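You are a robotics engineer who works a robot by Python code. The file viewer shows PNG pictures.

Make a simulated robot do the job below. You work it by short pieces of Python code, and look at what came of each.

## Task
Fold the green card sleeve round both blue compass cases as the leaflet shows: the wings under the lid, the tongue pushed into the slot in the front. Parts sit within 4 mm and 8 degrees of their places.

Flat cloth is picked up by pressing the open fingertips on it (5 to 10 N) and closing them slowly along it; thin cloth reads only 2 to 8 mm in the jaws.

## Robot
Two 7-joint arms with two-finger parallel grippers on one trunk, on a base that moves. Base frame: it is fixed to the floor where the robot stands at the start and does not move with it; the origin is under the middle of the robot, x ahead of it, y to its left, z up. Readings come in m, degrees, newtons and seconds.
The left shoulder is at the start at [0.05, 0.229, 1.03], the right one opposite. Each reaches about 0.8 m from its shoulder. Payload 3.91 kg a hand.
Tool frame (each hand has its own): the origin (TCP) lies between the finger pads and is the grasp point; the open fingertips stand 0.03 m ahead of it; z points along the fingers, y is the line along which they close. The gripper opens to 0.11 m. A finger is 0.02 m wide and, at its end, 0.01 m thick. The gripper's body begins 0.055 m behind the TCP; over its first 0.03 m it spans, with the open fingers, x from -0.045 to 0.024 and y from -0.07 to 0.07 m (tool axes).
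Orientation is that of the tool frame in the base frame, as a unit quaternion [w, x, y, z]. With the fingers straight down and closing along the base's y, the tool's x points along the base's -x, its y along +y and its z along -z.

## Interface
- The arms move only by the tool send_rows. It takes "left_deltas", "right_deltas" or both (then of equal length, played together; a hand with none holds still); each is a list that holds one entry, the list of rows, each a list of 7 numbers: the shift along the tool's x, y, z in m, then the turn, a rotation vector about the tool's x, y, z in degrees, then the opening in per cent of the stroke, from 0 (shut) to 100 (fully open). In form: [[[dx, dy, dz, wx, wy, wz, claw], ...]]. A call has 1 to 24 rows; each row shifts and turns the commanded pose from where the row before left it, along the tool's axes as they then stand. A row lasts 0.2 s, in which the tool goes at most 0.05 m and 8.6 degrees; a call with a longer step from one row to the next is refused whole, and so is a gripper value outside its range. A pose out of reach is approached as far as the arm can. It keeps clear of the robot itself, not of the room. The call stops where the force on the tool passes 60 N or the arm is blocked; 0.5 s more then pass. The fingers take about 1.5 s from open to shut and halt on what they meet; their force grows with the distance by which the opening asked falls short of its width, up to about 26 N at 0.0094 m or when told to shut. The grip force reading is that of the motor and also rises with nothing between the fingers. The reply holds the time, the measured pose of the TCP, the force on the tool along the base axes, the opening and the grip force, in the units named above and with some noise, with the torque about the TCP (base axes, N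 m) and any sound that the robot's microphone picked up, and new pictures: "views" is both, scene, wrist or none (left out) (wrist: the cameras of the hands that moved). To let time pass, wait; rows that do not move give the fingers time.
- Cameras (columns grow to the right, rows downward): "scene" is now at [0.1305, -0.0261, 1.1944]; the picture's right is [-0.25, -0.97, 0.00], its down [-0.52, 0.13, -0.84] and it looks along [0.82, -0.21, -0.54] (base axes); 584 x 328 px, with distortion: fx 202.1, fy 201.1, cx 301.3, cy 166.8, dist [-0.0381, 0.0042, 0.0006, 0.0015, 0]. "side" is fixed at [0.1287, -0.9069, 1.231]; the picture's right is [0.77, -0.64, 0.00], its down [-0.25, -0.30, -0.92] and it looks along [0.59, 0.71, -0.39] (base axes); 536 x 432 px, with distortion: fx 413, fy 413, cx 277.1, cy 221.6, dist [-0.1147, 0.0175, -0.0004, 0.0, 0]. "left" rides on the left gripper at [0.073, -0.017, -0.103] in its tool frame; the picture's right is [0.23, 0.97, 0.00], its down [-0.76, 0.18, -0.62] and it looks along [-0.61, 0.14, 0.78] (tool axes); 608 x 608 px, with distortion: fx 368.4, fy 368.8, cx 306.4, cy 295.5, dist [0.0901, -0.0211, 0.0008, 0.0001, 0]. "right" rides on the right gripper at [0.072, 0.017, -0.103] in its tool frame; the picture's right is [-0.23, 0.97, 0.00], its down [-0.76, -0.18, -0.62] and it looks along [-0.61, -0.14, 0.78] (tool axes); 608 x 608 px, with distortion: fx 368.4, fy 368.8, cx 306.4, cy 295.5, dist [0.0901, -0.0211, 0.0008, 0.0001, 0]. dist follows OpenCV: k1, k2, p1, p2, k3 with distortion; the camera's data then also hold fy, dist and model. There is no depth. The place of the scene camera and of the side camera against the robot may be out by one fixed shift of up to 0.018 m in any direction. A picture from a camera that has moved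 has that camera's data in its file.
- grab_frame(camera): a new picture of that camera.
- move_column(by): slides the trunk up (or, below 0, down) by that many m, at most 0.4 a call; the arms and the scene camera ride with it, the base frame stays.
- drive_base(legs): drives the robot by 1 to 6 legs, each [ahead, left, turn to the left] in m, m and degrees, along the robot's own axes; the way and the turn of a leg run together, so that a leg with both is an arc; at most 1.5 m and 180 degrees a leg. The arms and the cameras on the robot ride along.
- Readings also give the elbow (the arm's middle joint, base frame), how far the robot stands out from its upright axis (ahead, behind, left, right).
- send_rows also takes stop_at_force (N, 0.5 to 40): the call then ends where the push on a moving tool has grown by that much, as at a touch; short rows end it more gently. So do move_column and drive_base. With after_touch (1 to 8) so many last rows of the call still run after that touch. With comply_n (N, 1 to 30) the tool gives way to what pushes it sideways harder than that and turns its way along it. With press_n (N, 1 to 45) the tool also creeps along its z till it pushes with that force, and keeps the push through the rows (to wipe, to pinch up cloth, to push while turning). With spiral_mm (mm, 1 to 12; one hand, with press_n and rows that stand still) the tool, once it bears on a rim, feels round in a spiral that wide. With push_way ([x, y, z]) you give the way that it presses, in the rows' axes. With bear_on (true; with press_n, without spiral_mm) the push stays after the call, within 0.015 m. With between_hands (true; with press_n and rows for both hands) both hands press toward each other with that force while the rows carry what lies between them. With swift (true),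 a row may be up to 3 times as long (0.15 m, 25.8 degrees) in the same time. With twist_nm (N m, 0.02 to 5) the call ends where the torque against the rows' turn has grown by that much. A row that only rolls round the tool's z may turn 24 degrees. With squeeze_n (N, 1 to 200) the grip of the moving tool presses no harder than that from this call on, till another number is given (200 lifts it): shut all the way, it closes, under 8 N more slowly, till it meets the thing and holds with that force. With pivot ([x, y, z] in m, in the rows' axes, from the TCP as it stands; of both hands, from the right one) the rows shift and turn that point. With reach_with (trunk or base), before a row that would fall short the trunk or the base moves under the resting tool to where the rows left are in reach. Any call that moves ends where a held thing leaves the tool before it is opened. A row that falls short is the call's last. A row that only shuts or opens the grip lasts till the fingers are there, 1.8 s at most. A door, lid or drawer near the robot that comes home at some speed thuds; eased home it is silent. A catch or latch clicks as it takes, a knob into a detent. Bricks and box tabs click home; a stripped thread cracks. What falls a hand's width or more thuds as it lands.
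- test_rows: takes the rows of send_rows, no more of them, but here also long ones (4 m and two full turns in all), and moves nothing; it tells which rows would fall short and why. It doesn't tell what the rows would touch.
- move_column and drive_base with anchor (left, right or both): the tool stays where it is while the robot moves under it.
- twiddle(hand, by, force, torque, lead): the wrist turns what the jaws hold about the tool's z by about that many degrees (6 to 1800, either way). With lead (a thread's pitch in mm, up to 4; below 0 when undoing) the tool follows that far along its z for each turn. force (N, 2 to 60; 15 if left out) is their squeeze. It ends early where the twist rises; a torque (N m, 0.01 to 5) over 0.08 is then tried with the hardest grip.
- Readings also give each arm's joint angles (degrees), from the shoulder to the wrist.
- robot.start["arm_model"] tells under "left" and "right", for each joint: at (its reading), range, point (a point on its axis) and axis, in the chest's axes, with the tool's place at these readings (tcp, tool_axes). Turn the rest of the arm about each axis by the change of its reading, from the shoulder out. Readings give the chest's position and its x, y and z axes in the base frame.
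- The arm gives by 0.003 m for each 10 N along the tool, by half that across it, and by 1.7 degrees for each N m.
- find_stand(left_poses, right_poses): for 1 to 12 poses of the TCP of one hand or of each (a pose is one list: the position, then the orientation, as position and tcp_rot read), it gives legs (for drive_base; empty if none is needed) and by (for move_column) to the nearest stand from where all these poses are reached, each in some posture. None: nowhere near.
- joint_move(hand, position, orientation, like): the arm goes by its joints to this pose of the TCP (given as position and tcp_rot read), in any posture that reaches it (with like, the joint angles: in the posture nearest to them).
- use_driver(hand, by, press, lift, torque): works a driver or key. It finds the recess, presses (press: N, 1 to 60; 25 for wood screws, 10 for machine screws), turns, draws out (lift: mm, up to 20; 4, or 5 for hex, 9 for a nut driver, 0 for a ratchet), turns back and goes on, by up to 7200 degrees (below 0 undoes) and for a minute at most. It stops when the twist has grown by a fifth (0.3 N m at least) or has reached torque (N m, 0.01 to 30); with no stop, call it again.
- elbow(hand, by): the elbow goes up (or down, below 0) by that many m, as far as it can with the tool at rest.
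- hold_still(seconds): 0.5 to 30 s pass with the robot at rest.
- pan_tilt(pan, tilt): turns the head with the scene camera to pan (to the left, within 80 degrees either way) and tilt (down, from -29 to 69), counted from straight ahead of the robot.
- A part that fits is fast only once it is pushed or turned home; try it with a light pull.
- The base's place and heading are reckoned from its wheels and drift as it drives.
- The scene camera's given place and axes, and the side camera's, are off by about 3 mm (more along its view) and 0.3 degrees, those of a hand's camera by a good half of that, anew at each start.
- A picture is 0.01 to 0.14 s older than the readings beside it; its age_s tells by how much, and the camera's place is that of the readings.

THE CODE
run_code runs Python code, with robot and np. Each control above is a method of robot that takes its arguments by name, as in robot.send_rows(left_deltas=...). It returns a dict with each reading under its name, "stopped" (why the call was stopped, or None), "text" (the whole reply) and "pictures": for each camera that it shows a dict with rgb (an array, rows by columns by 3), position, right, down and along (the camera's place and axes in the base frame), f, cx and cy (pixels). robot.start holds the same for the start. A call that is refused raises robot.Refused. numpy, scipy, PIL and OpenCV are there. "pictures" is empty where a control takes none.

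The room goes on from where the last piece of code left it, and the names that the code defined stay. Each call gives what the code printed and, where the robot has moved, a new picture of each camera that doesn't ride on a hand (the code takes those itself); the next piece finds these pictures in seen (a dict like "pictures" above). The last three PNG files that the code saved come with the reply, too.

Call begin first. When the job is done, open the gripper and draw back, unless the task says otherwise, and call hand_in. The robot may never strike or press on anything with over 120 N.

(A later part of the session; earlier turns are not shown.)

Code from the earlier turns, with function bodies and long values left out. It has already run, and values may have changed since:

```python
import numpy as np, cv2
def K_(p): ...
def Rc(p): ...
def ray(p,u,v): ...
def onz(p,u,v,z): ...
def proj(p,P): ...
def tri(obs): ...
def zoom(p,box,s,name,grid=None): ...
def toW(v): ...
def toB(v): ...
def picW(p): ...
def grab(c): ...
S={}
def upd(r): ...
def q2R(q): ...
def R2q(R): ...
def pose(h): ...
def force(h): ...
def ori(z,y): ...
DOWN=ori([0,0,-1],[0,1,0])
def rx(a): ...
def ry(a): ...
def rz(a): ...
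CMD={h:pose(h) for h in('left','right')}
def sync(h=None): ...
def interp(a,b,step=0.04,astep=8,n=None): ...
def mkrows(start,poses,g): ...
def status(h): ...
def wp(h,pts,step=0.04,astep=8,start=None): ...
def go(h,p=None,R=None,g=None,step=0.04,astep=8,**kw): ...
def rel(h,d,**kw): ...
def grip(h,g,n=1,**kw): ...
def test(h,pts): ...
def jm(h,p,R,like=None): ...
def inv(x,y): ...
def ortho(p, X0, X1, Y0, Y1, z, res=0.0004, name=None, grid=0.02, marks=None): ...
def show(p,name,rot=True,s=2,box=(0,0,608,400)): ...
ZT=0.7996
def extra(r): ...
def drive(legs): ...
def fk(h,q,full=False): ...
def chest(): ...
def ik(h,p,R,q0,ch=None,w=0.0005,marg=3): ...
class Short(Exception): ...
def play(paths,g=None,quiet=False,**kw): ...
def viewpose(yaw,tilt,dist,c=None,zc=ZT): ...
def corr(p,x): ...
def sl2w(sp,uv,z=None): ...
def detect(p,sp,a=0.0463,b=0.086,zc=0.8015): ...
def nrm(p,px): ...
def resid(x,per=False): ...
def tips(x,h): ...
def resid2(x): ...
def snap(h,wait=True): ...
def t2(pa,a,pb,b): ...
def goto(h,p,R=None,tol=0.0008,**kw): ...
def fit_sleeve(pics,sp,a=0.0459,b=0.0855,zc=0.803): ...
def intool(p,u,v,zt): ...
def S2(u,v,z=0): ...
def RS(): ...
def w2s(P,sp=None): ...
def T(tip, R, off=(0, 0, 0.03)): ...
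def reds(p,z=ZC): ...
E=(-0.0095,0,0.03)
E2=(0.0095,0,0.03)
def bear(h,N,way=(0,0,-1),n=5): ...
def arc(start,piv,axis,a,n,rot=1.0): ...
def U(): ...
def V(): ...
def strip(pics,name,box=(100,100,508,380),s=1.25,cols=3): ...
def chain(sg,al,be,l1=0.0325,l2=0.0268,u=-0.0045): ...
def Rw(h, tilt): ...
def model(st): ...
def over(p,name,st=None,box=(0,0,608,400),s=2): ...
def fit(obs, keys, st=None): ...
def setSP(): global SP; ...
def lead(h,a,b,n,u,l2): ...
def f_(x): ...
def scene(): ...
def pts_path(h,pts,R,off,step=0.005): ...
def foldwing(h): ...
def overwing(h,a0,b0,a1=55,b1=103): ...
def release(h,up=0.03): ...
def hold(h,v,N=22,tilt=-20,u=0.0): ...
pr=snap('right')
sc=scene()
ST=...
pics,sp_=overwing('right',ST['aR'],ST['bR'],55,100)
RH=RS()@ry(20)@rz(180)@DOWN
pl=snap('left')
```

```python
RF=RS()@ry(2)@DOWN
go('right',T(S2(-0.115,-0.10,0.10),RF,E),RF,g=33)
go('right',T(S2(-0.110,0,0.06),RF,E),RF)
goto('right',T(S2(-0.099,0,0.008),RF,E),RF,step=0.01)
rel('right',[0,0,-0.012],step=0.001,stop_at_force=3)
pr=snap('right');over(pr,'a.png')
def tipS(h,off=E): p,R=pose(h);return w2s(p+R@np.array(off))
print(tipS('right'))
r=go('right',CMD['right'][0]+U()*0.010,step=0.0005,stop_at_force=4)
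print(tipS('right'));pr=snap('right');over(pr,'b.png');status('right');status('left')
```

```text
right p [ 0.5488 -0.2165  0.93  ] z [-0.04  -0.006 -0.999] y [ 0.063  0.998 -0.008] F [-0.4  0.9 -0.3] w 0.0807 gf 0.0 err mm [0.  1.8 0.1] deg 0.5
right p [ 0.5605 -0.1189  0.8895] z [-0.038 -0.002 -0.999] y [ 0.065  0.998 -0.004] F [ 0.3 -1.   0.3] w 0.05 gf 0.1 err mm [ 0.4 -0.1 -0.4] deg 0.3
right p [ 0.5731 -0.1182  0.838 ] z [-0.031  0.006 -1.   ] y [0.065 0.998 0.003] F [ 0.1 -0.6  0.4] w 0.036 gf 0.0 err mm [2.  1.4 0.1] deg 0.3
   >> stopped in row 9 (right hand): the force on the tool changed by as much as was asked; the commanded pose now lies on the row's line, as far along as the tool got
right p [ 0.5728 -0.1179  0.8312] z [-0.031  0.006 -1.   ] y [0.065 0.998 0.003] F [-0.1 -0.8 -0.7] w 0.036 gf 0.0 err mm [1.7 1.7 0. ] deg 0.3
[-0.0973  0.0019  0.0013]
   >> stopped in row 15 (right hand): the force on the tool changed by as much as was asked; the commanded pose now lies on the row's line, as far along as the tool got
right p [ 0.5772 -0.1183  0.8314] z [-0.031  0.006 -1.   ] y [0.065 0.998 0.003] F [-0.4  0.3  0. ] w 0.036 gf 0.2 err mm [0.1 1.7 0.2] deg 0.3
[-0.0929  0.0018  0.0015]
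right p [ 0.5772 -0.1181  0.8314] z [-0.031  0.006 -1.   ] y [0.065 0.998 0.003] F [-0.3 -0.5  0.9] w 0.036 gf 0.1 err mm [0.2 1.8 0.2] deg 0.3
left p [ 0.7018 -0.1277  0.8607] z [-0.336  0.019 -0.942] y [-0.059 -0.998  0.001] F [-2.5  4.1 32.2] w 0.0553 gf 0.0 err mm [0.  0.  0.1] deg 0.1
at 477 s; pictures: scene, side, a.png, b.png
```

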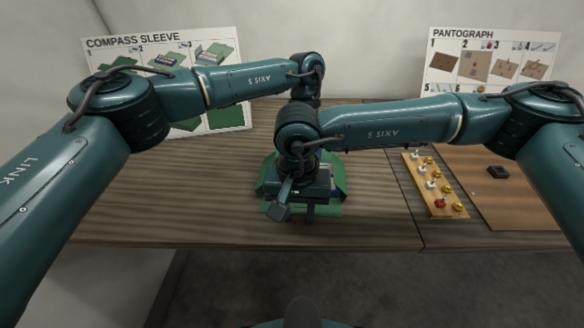

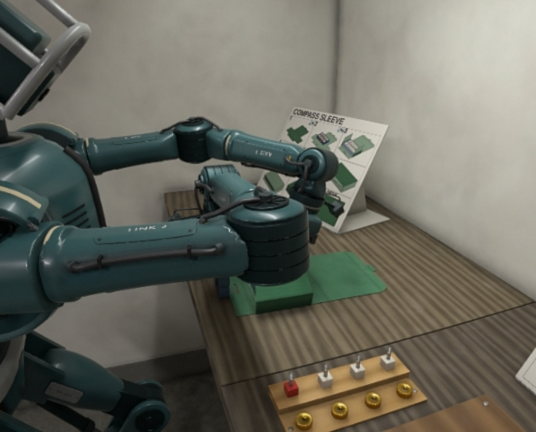

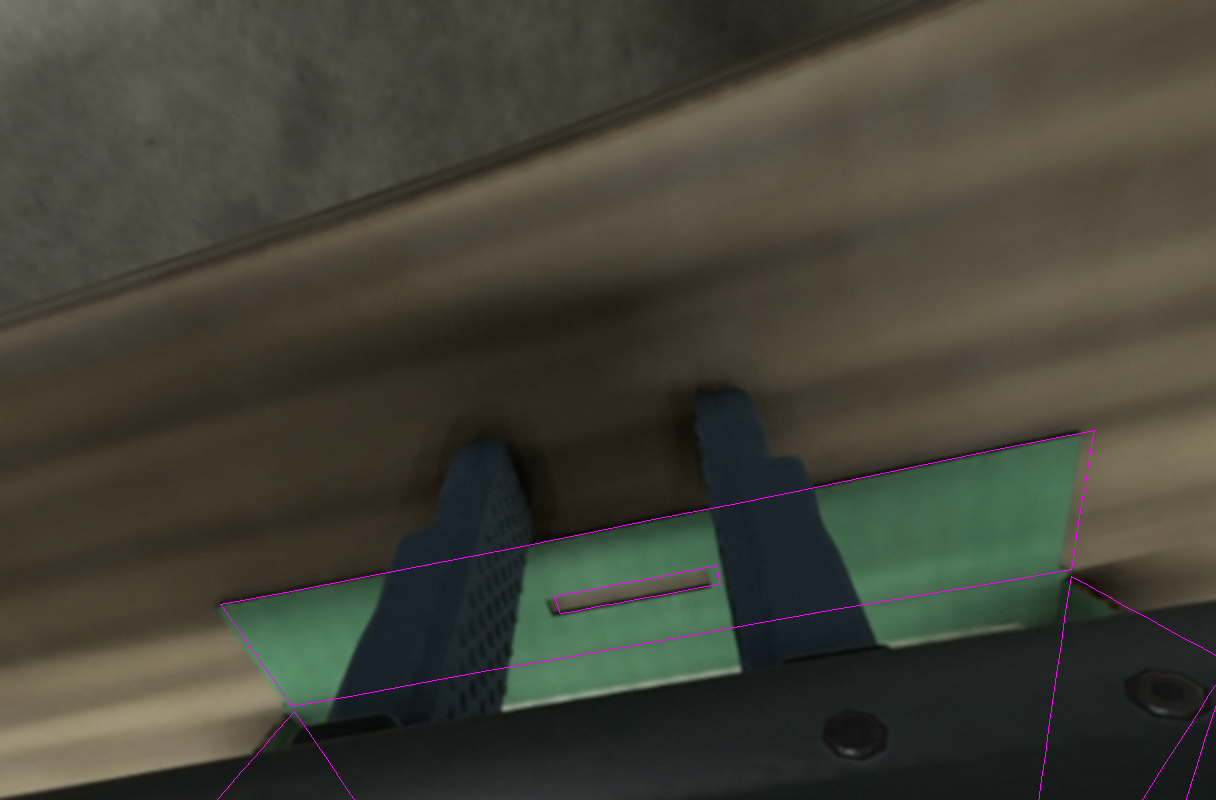

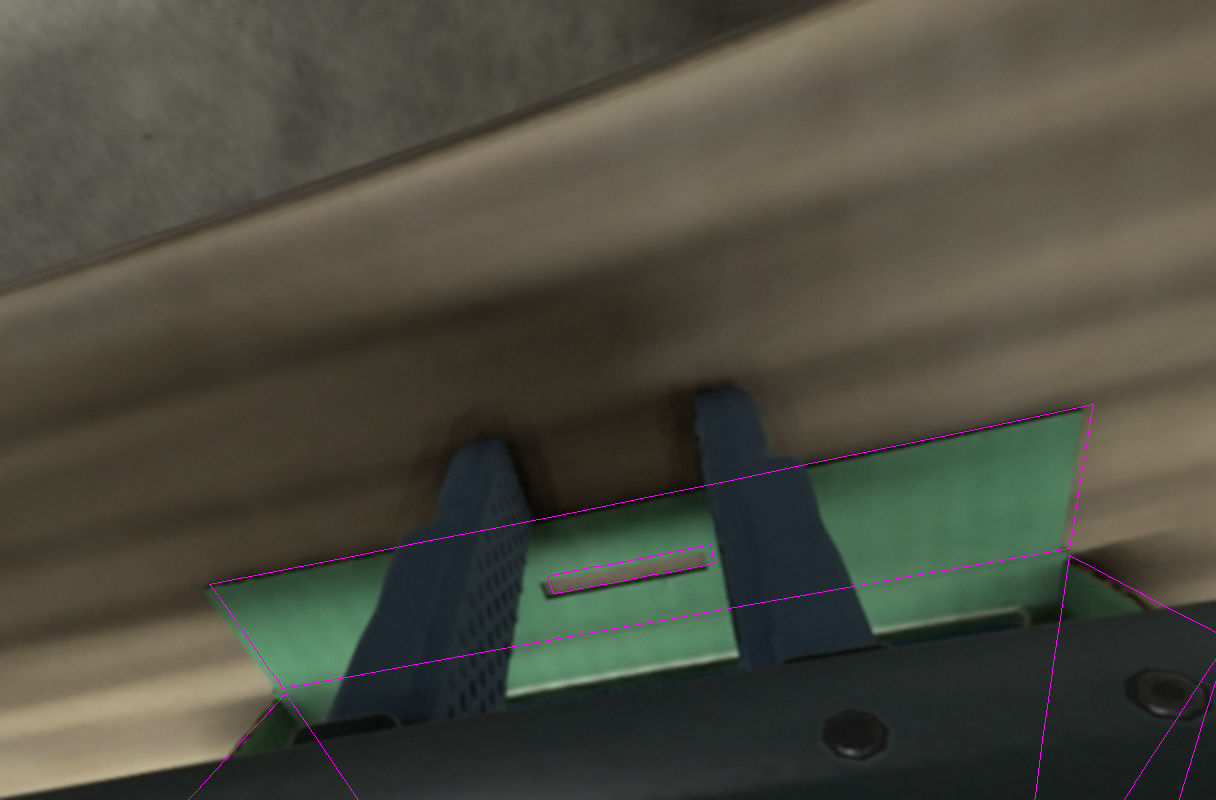

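```python
rel('right',[0,0,-0.001],step=0.001)
def way(h,w): return [float(x) for x in CMD[h][1].T@np.array(w,float)]
p0_,R0_=CMD['right']
path=[(p0_,R0_)]*3+[(p0_+np.array([0,0,0.001*i]),R0_) for i in range(1,9)]
r=play({'right':path},press_n=6,push_way=way('right',U()))
print(tipS('right'));pr=snap('right');over(pr,'a.png');status('right');status('left')
pl=snap('left');over(pl,'b.png')
```

```text
right p [ 0.5772 -0.1179  0.831 ] z [-0.029  0.006 -1.   ] y [0.065 0.998 0.004] F [ 0.4 -0.4  1.1] w 0.0362 gf 0.7 err mm [0.1 2.  0.8] deg 0.4
right p [ 0.5816 -0.1195  0.8381] z [-0.033  0.005 -0.999] y [0.063 0.998 0.003] F [-0.4 -0.4  0.9] w 0.0359 gf 0.0 err mm [ 4.5  0.4 -0.1] deg 0.2
[-0.0885  0.0008  0.0082]
right p [ 0.5816 -0.1195  0.8379] z [-0.033  0.003 -0.999] y [0.063 0.998 0.001] F [0.2 0.3 1. ] w 0.0359 gf 0.0 err mm [ 4.5  0.4 -0.3] deg 0.1
left p [ 0.7018 -0.1278  0.8606] z [-0.336  0.019 -0.942] y [-0.059 -0.998  0.001] F [-1.3  4.7 32.1] w 0.0553 gf 0.0 err mm [ 0.  -0.1  0. ] deg 0.1
at 481 s; pictures: scene, side, a.png, b.png
```

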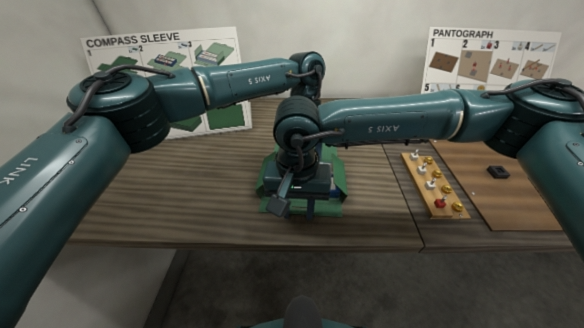

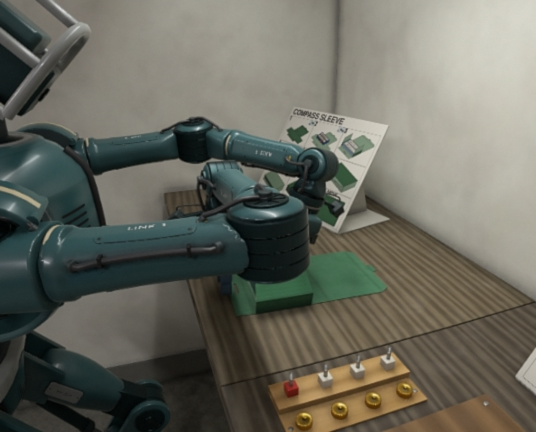

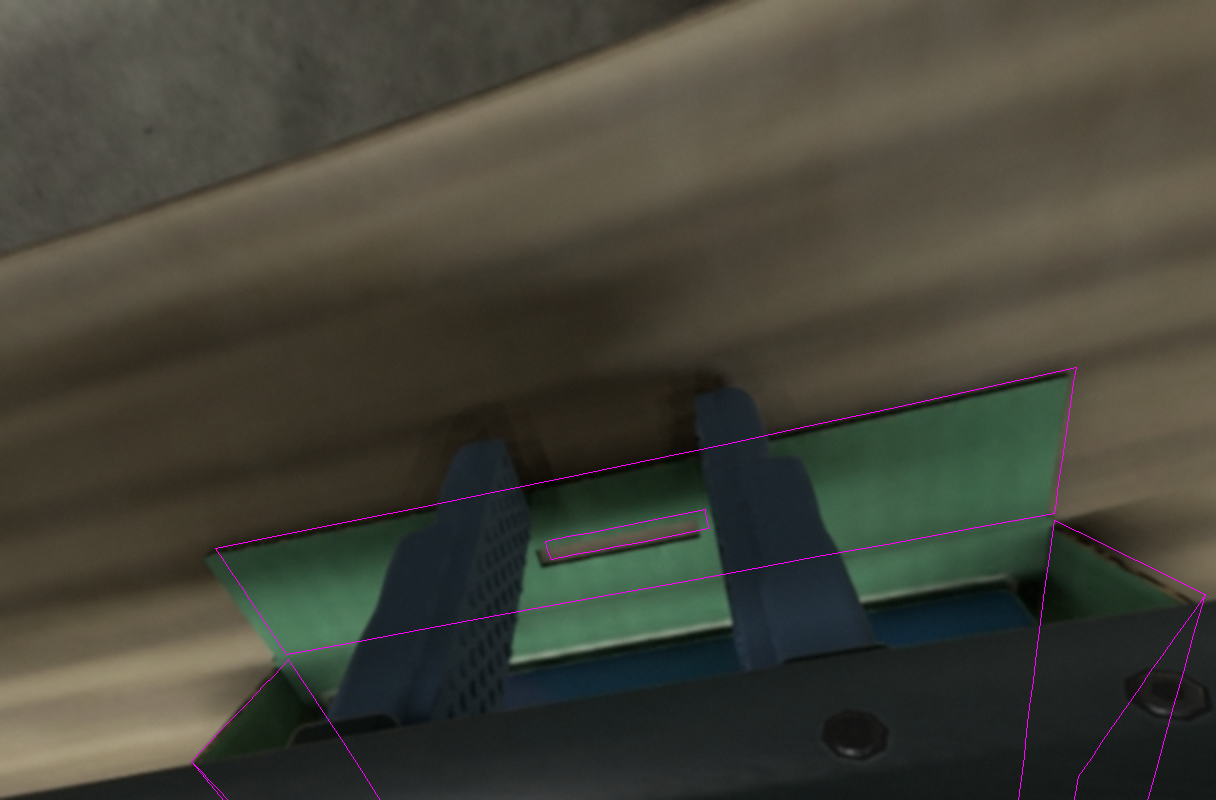

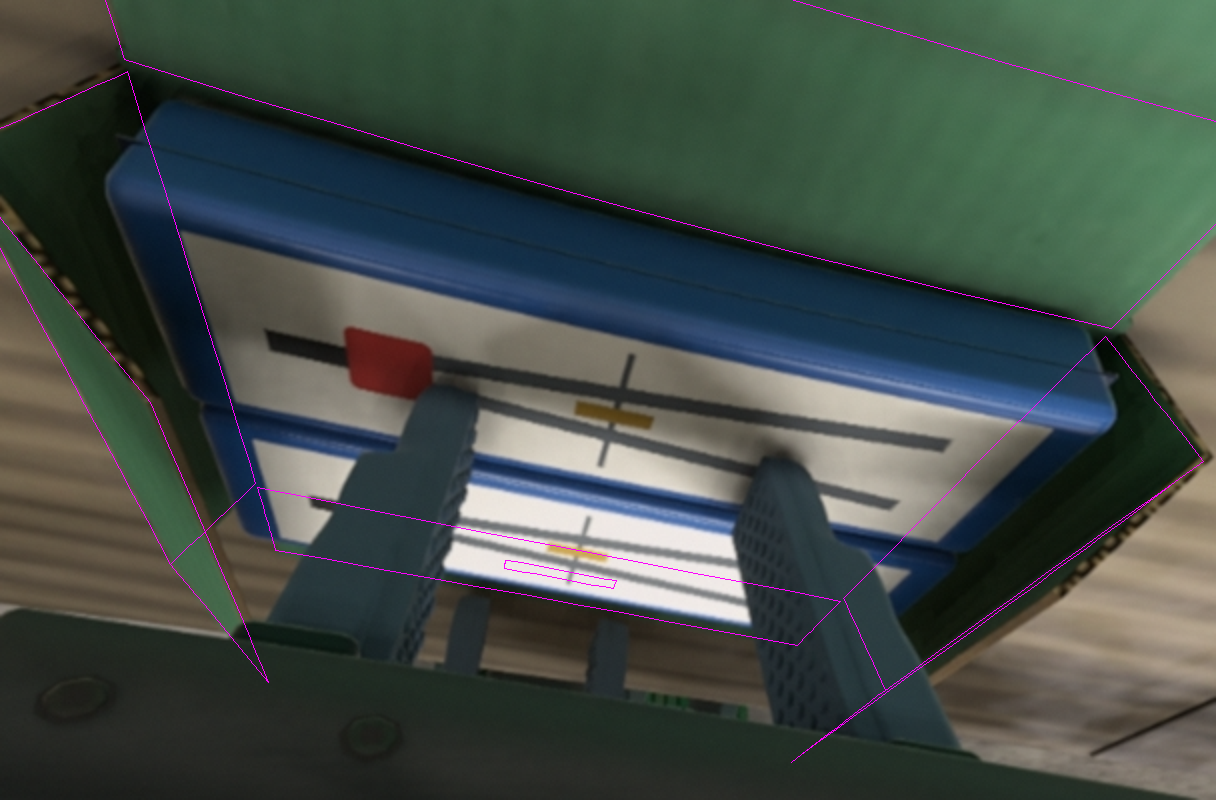

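```python
sync('right')
go('right',T(S2(-0.099,0,0.008),RF,E),RF,step=0.004,quiet=True)
goto('right',T(S2(-0.0965,0,0.006),RF,E),RF,step=0.004)
rel('right',[0,0,-0.010],step=0.001,stop_at_force=3)
rel('right',[0,0,-0.0007],step=0.001)
print(tipS('right'))
p0_,R0_=CMD['right']
r=go('right',p0_+U()*0.010,step=0.0005,stop_at_force=4)
print(tipS('right'))
pics=[snap('right',False)]
r=play({'right':[CMD['right']]*8},press_n=9,bear_on=True,push_way=way('right',U()));print(tipS('right'))
pics.append(snap('right',False))
strip(pics,'a.png',box=(80,170,570,380),s=1.5,cols=2)
```

```text
right p [ 0.5737 -0.1202  0.8362] z [-0.035  0.003 -0.999] y [0.063 0.998 0.001] F [-0.3  1.2 -0.1] w 0.0359 gf 0.1 err mm [ 0.1 -0.5  0.3] deg 0.0
   >> stopped in row 9 (right hand): the force on the tool changed by as much as was asked; the commanded pose now lies on the row's line, as far along as the tool got
right p [ 0.5731 -0.1206  0.8306] z [-0.033  0.003 -0.999] y [0.063 0.998 0.001] F [ 0.4  1.  -0.1] w 0.0359 gf 0.2 err mm [-0.5 -0.9  0. ] deg 0.1
right p [ 0.5731 -0.1206  0.8307] z [-0.033  0.003 -0.999] y [0.063 0.998 0.001] F [0.  0.  0.6] w 0.0359 gf 0.1 err mm [-0.5 -0.9  0.8] deg 0.1
[-0.0968 -0.0009  0.0008]
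   >> stopped in row 5 (right hand): the force on the tool changed by as much as was asked; the commanded pose now lies on the row's line, as far along as the tool got
right p [ 0.5733 -0.1203  0.8307] z [-0.033  0.003 -0.999] y [0.063 0.998 0.001] F [-0.8  0.  -0.1] w 0.0359 gf 0.1 err mm [-0.2 -0.6  0.8] deg 0.1
[-0.0966 -0.0006  0.0008]
right p [ 0.5761 -0.121   0.831 ] z [-0.043  0.004 -0.999] y [0.061 0.998 0.001] F [-6.8 -0.8  2. ] w 0.0362 gf 0.7 err mm [ 2.5 -1.3  1.1] deg 0.5
[-0.0942 -0.0011  0.001 ]
at 489 s; pictures: scene, side, a.png
```

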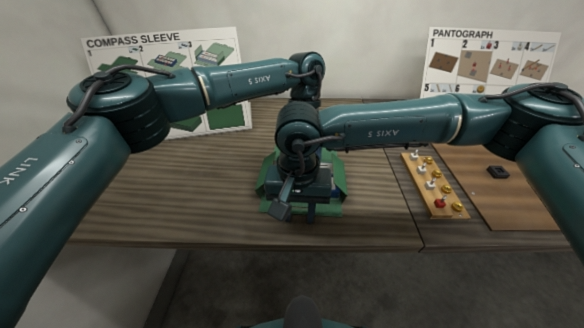

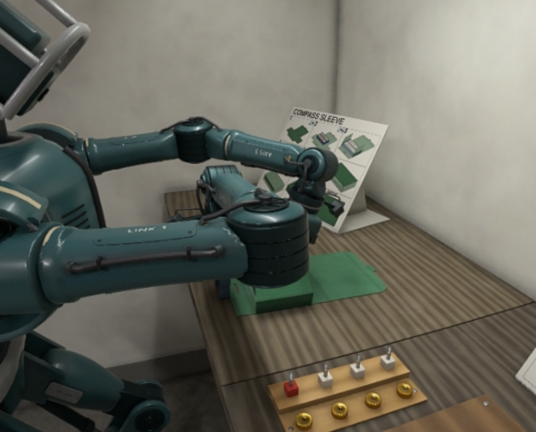

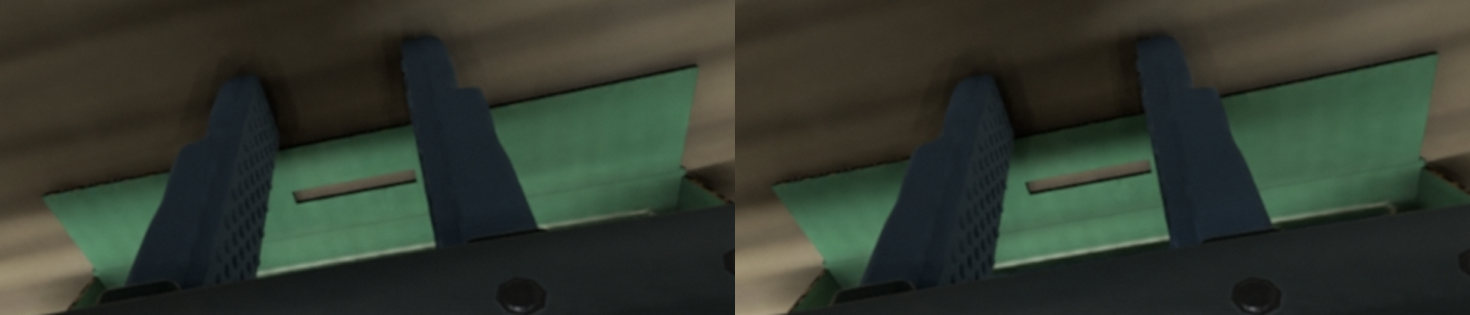

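```python
sync('right');pics=[]
for dz in(0.0012,0.002,0.002,0.003):
    p0_,R0_=CMD['right']
    path=[(p0_+np.array([0,0,dz*i/3]),R0_) for i in range(1,4)]
    r=play({'right':path},press_n=9,bear_on=True,push_way=way('right',U()));print(tipS('right'));sync('right')
    pics.append(snap('right',False))
    if force('right')[0]>-3: break
strip(pics,'a.png',box=(80,170,570,380),s=1.5,cols=2)
```

```text
right p [ 0.5762 -0.1211  0.831 ] z [-0.045  0.001 -0.999] y [ 0.061  0.998 -0.001] F [-8.9 -0.4  0.5] w 0.0362 gf 0.6 err mm [ 0.1 -0.1 -1.2] deg 0.2
[-0.0941 -0.0012  0.001 ]
right p [ 0.5775 -0.1207  0.8314] z [-0.045  0.003 -0.999] y [0.061 0.998 0.001] F [-9.6 -0.5 -0.6] w 0.0362 gf 0.0 err mm [ 1.3  0.4 -1.6] deg 0.1
[-0.0928 -0.0007  0.0014]
right p [ 0.578  -0.12    0.8346] z [-0.045  0.003 -0.999] y [0.061 0.998 0.001] F [-9.  -1.7 -1.6] w 0.0362 gf 0.0 err mm [0.5 0.7 1.2] deg 0.0
[-0.0924  0.0001  0.0046]
right p [ 0.5849 -0.1205  0.8379] z [-0.035  0.005 -0.999] y [0.063 0.998 0.003] F [ 0.3 -0.2 -0.9] w 0.036 gf 0.1 err mm [ 6.9 -0.5  0.3] deg 0.6
[-0.0851  0.      0.008 ]
at 493 s; pictures: scene, side, a.png
```

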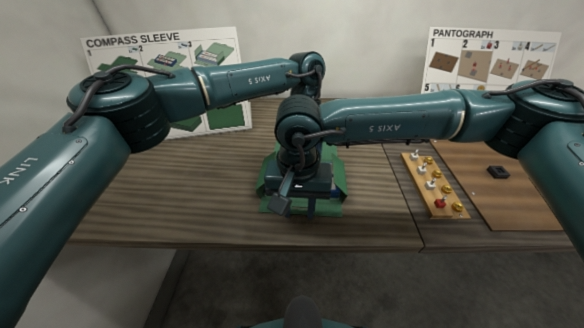

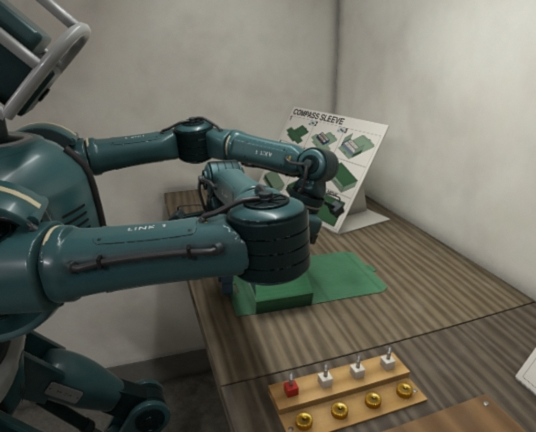

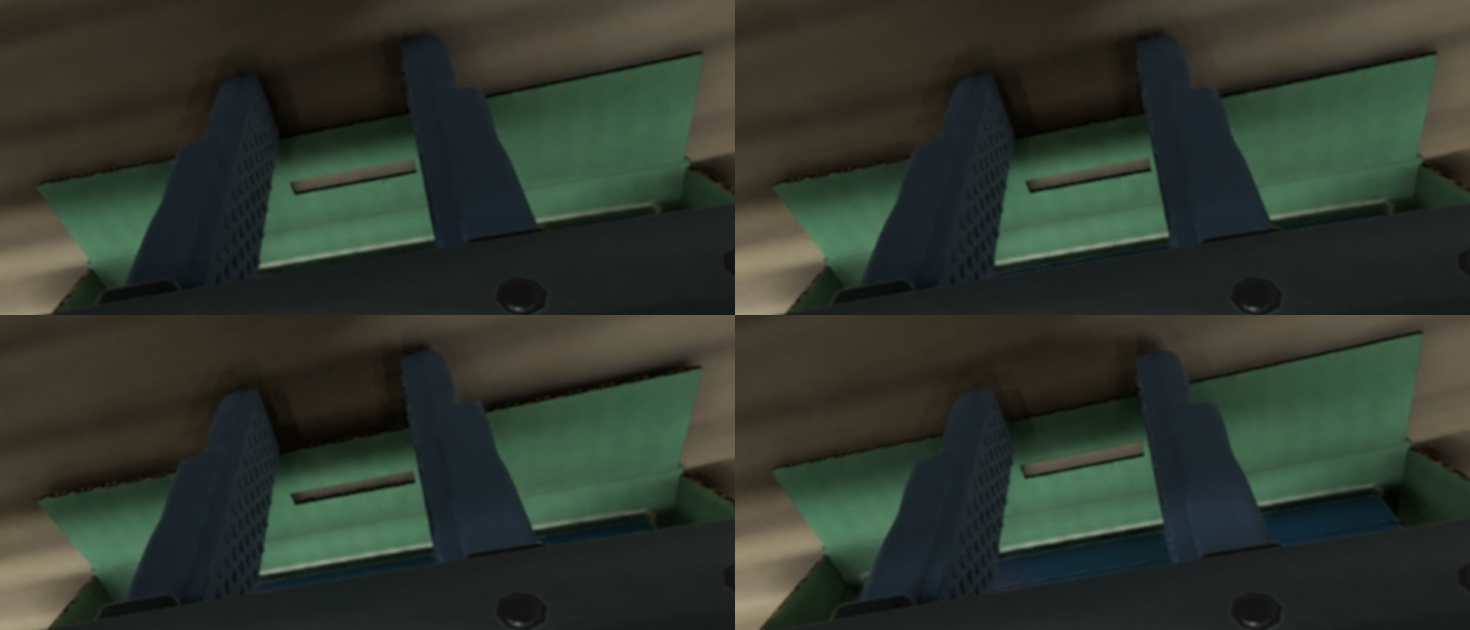

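```python
sync('right')
rel('right',[-0.01,0,0.03],quiet=True)
goto('right',[0.56,-0.14,0.92],RS()@DOWN,g=100)
pr=snap('right');over(pr,'a.png')
ortho(pr,0.48,0.66,-0.28,0.02,ZT,res=0.00025,name='b.png',grid=0.01)
play({'right':wp('right',[([0.58,-0.36,0.98],rz(-30)@DOWN),([0.60,-0.36,0.98],rz(-120)@DOWN),([0.62,-0.36,0.98],rz(-200)@DOWN),([0.64,-0.33,0.96],Rw('right',-20))])})
release('left',0.07)
go('left',T(S2(0.023,0,0.12),RH,E2),RH,g=100)
pl=snap('left');over(pl,'c.png');print(reds(pl))
```

```text
right p [ 0.5604 -0.1415  0.9199] z [-0.004 -0.003 -1.   ] y [ 0.061  0.998 -0.003] F [-0.4  0.3  0.6] w 0.1099 gf 0.1 err mm [ 0.4 -1.5 -0.1] deg 0.3
right p [ 0.6397 -0.3321  0.9611] z [ 0.017  0.339 -0.941] y [-0.998  0.066  0.006] F [ 0.7 -0.1 -0.1] w 0.1099 gf 0.1 err mm [-0.3 -2.1  1.1] deg 0.4
left p [ 0.7027 -0.1283  0.9506] z [-0.342  0.021 -0.94 ] y [-0.065 -0.998  0.001] F [-0.2 -0.1  0.4] w 0.1096 gf 0.0 err mm [ 0.1 -0.4 -0.4] deg 0.1
[[-18.4, 43.5], [27.4, 45.2]]
at 510 s; pictures: scene, side, a.png, b.png, c.png
```

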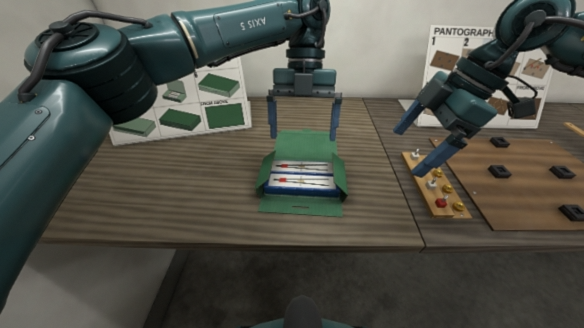

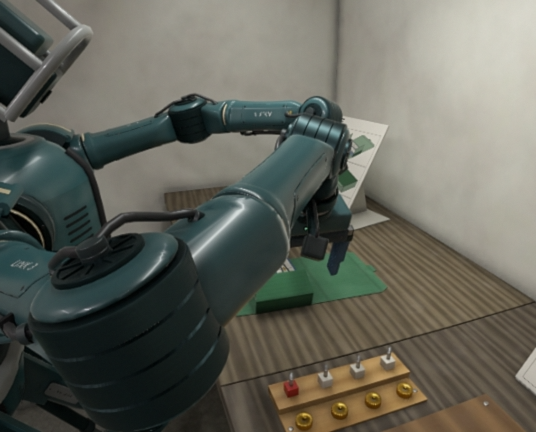

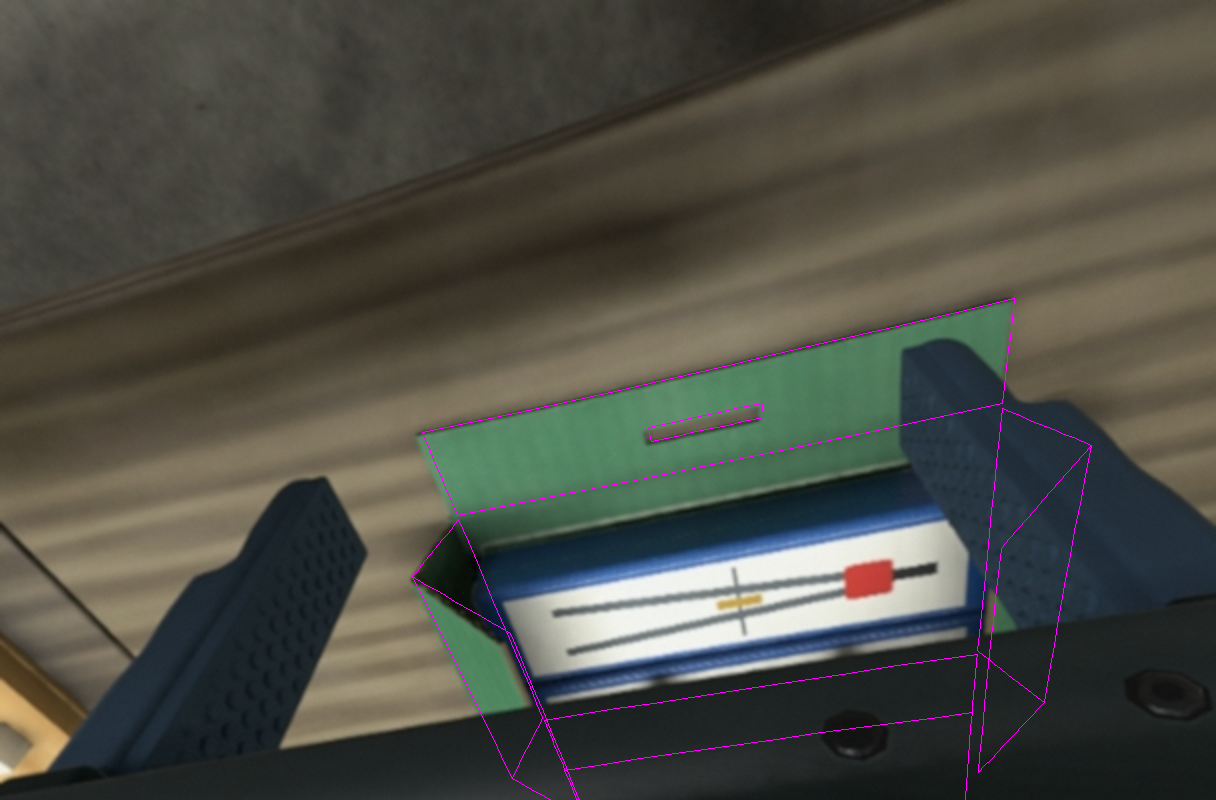

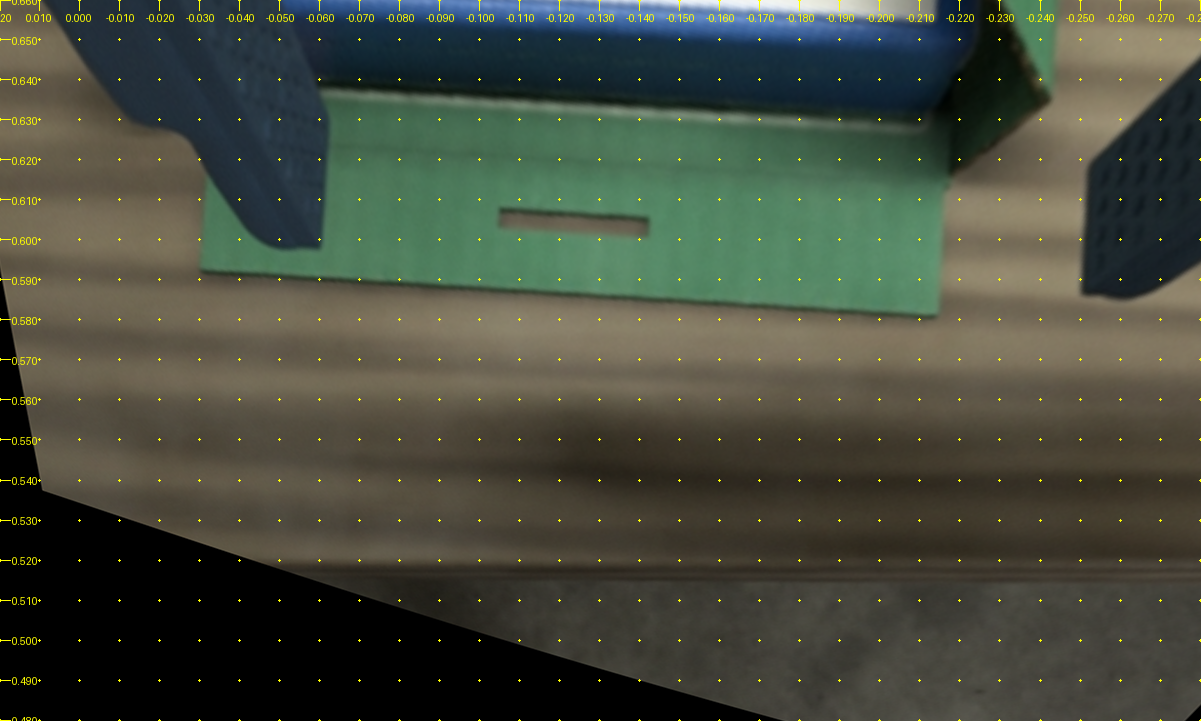

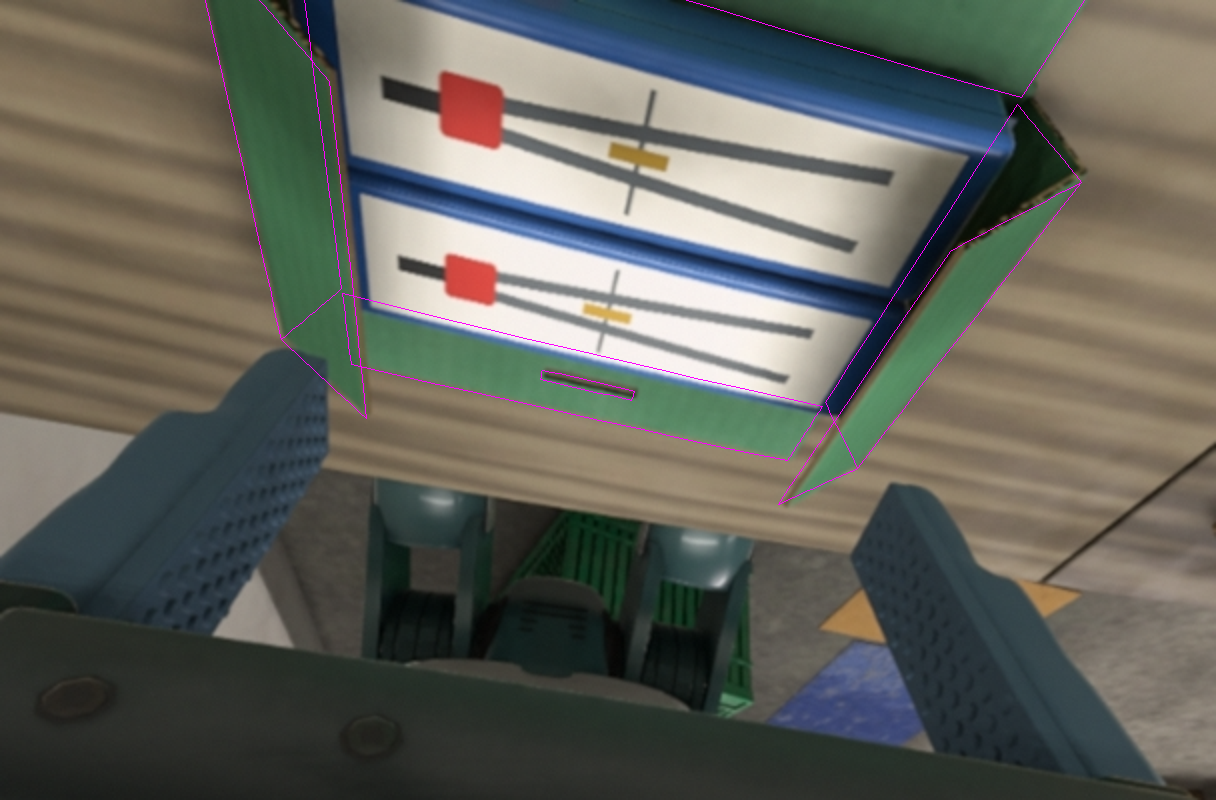

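```python
print('crate',onz(pl,295,262,0.0),onz(pl,295,262,0.25),onz(pl,370,350,0.0),onz(pl,370,350,0.25))
ST.update(x=0.679);setSP()
uc=-0.0053
def wingpose(h):
    sg=-1 if h=='right' else 1;n='R' if h=='right' else 'L';R=Rw(h,-25)
    return T(chain(sg,ST['a'+n],ST['b'+n],l1=0.0323,l2=0.026,u=uc),R,(0.0095,0,0.022)),R
go('left',T(S2(0,0.08,0.13),Rw('left',-20)),Rw('left',-20))
for h in('left','right'):
    p,R=wingpose(h);goto(h,p-R[:,2]*0.03,R,g=100);goto(h,p-R[:,2]*0.012,R,step=0.008);go(h,p,R,step=0.004)
pl=snap('left');pr=snap('right',False);over(pl,'a.png');over(pr,'b.png')
```

```text
crate [-0.5546 -0.1966  0.    ] [-0.2211 -0.1772  0.25  ] [-1.3863 -0.8077  0.    ] [-0.8494 -0.6388  0.25  ]
left p [ 0.6858 -0.0365  0.9573] z [-0.021 -0.34  -0.94 ] y [ 0.998 -0.059 -0.001] F [ 0.6  0.6 -0.5] w 0.1096 gf 0.1 err mm [ 1.1 -0.2 -0.5] deg 0.3
left p [ 0.6804 -0.0291  0.9001] z [-0.025 -0.428 -0.904] y [ 0.998 -0.06   0.001] F [ 0.   0.2 -0.5] w 0.1096 gf 0.0 err mm [0.5 0.5 0.5] deg 0.4
left p [ 0.6785 -0.0373  0.8833] z [-0.032 -0.427 -0.904] y [ 0.997 -0.072 -0.001] F [ 0.1 -0.5 -0.5] w 0.1096 gf 0.0 err mm [-0.8 -0.1 -0. ] deg 0.6
left p [ 0.6799 -0.0447  0.8732] z [-0.032 -0.427 -0.904] y [ 0.997 -0.072 -0.001] F [ 0.2  0.3 -0.3] w 0.1096 gf 0.0 err mm [ 0.9 -2.5  0.8] deg 0.6
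right p [ 0.6674 -0.2209  0.9002] z [ 0.031  0.43  -0.902] y [-0.998  0.069 -0.001] F [-0.4 -0.5 -1.2] w 0.1099 gf 0.1 err mm [-0.2  0.7  0.7] deg 0.6
right p [ 0.6677 -0.2136  0.8827] z [ 0.026  0.418 -0.908] y [-0.998  0.063  0.001] F [ 1.1 -0.2 -0.3] w 0.1099 gf 0.0 err mm [-0.4  0.4 -0.5] deg 0.2
right p [ 0.6682 -0.2085  0.8714] z [ 0.026  0.418 -0.908] y [-0.998  0.063  0.001] F [-1.   0.2  0.3] w 0.1099 gf 0.0 err mm [-0.2  0.5 -1. ] deg 0.2
at 523 s; pictures: scene, side, a.png, b.png
```

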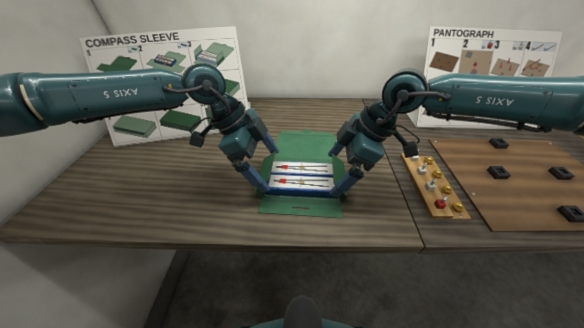

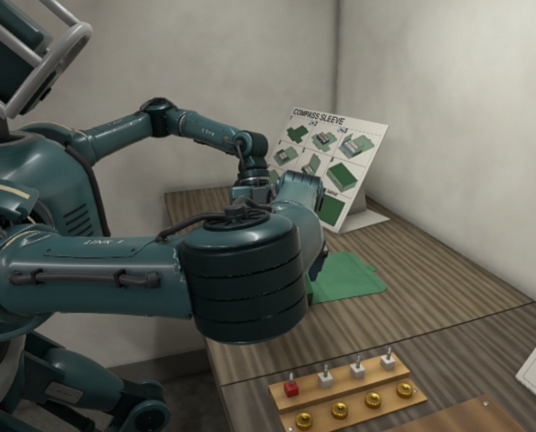

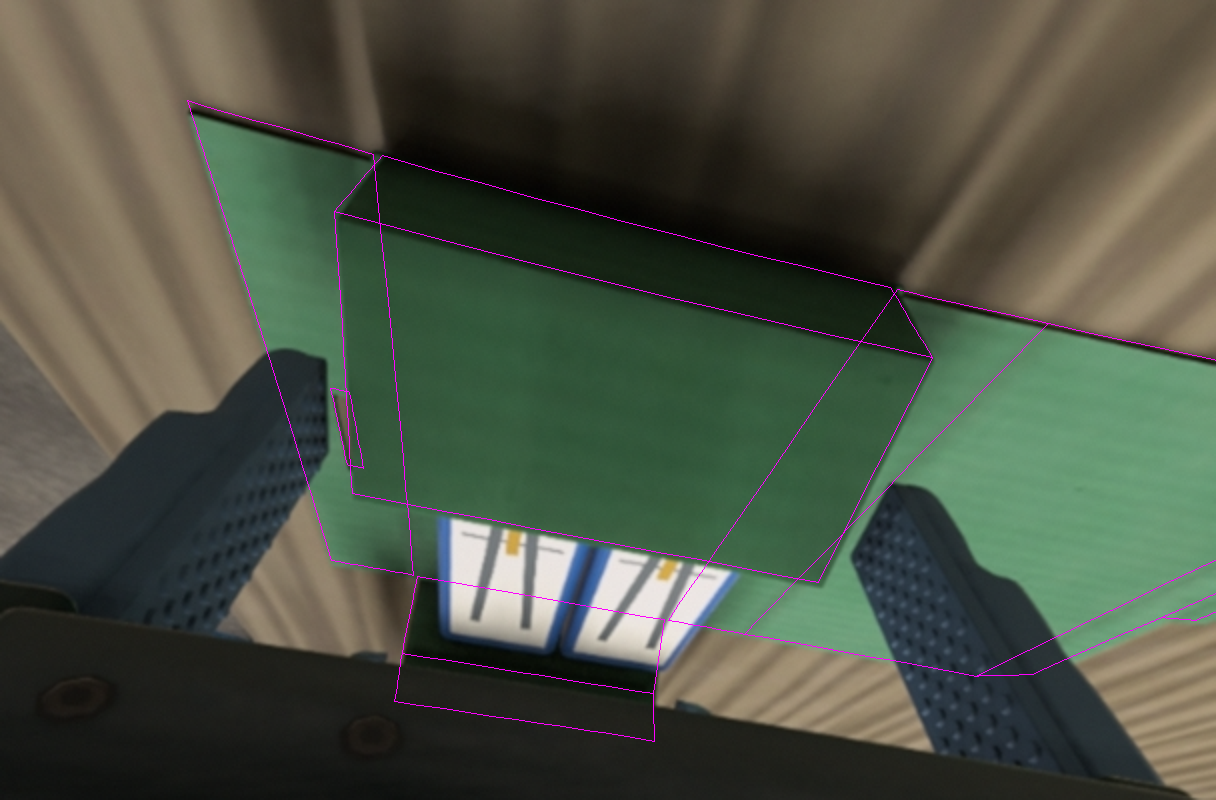

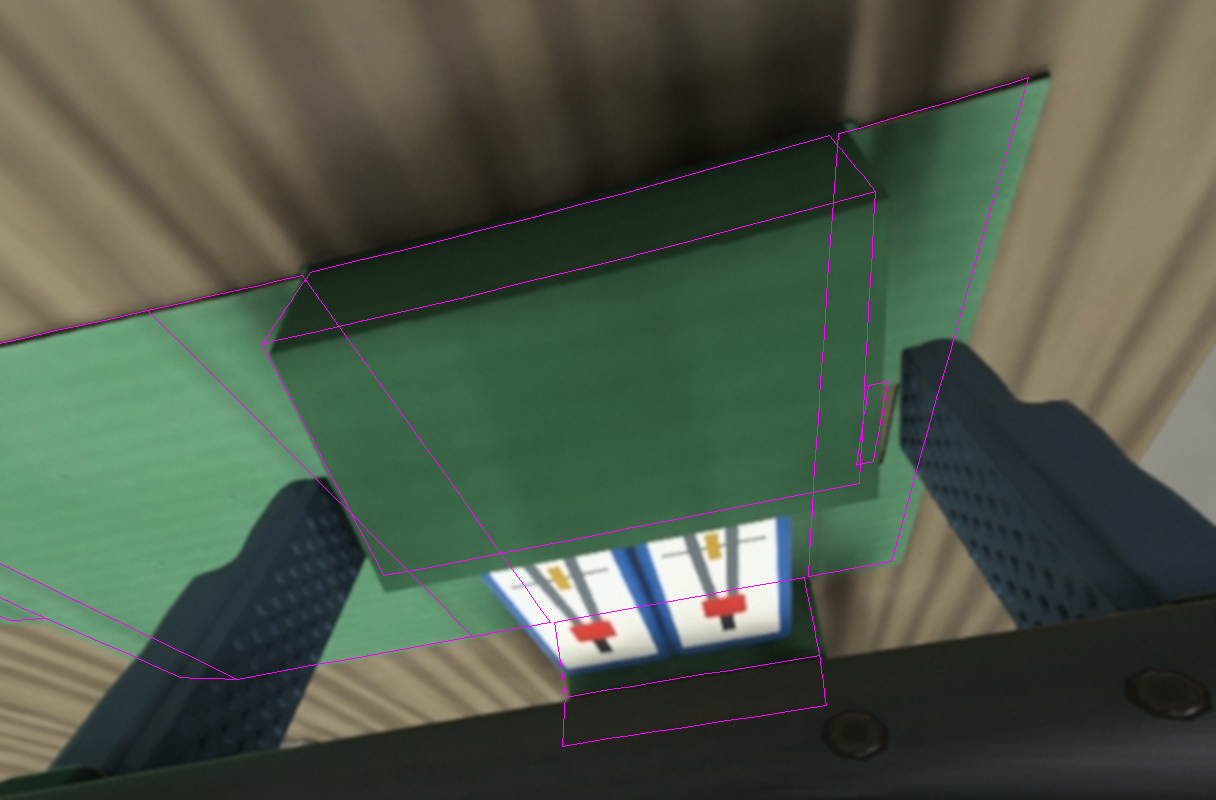

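```python
play({h:[CMD[h]]*3 for h in CMD},g={'left':85,'right':85},squeeze_n=10)
def carry(dx,dy,dyaw,n,hands=('left','right')):
    c0=np.array([ST['x'],ST['y'],0]);paths={}
    for h in hands:
        p,R=CMD[h];paths[h]=[]
        for t in np.linspace(0,1,n+1)[1:]:
            t=t*t*(3-2*t);Q=rz(dyaw*t);paths[h].append((c0+np.array([dx,dy,0])*t+Q@(p-c0),Q@R))
    play(paths);ST['x']+=dx;ST['y']+=dy;ST['yaw']+=dyaw;setSP()
carry(0.5835-ST['x'],0,-0.3-ST['yaw'],24)
play({h:[CMD[h]]*2 for h in CMD},g={'left':100,'right':100})
play({h:wp(h,[(CMD[h][0]-CMD[h][1][:,2]*0.06,None)],step=0.01) for h in CMD})
drive([[-0.10,0,0]])
sc=scene();over(sc,'c.png',box=(200,120,400,230),s=6)
```

```text
left p [ 0.6799 -0.0445  0.8734] z [-0.031 -0.426 -0.904] y [ 0.997 -0.072 -0.   ] F [ 0.7  0.4 -0.2] w 0.0985 gf 9.0 err mm [ 0.9 -2.2  1. ] deg 0.5
right p [ 0.6683 -0.2086  0.8713] z [ 0.026  0.418 -0.908] y [-0.998  0.063  0.001] F [ 1.4 -0.4  0.6] w 0.0981 gf 9.9 err mm [-0.2  0.4 -1.1] deg 0.2
left p [ 0.5795 -0.0412  0.8734] z [-0.005 -0.428 -0.904] y [ 1.   -0.01 -0.  ] F [ 2.3 -0.1 -0.2] w 0.0985 gf 8.9 err mm [0.9 1.2 1. ] deg 0.4
right p [ 0.5775 -0.2076  0.8715] z [ 0.001  0.419 -0.908] y [-1.     0.003  0.001] F [-0.9  0.4  0.4] w 0.0981 gf 9.4 err mm [-0.3  1.8 -0.9] deg 0.3
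left p [ 0.578  -0.0428  0.8735] z [-0.005 -0.428 -0.904] y [ 1.   -0.01 -0.  ] F [-0.5 -0.7  0.1] w 0.1102 gf 0.1 err mm [-0.7 -0.4  1.1] deg 0.4
right p [ 0.5775 -0.2077  0.8715] z [ 0.001  0.419 -0.908] y [-1.     0.003  0.001] F [ 0.5  0.1 -0.3] w 0.1101 gf 0.1 err mm [-0.3  1.7 -0.9] deg 0.3
left p [ 0.5789 -0.0168  0.927 ] z [-0.005 -0.428 -0.904] y [ 1.   -0.01 -0.  ] F [-0.3  0.8  0.4] w 0.1102 gf 0.0 err mm [0.1 0.2 0.2] deg 0.4
right p [ 0.5772 -0.2335  0.9267] z [ 0.001  0.419 -0.908] y [-1.     0.003  0.001] F [ 0.6 -0.2 -0.1] w 0.1101 gf 0.0 err mm [-0.4  1.3 -0. ] deg 0.3
robot W [ 0.1233 -0.1285] 0.5
at 534 s; pictures: scene, side, c.png
```

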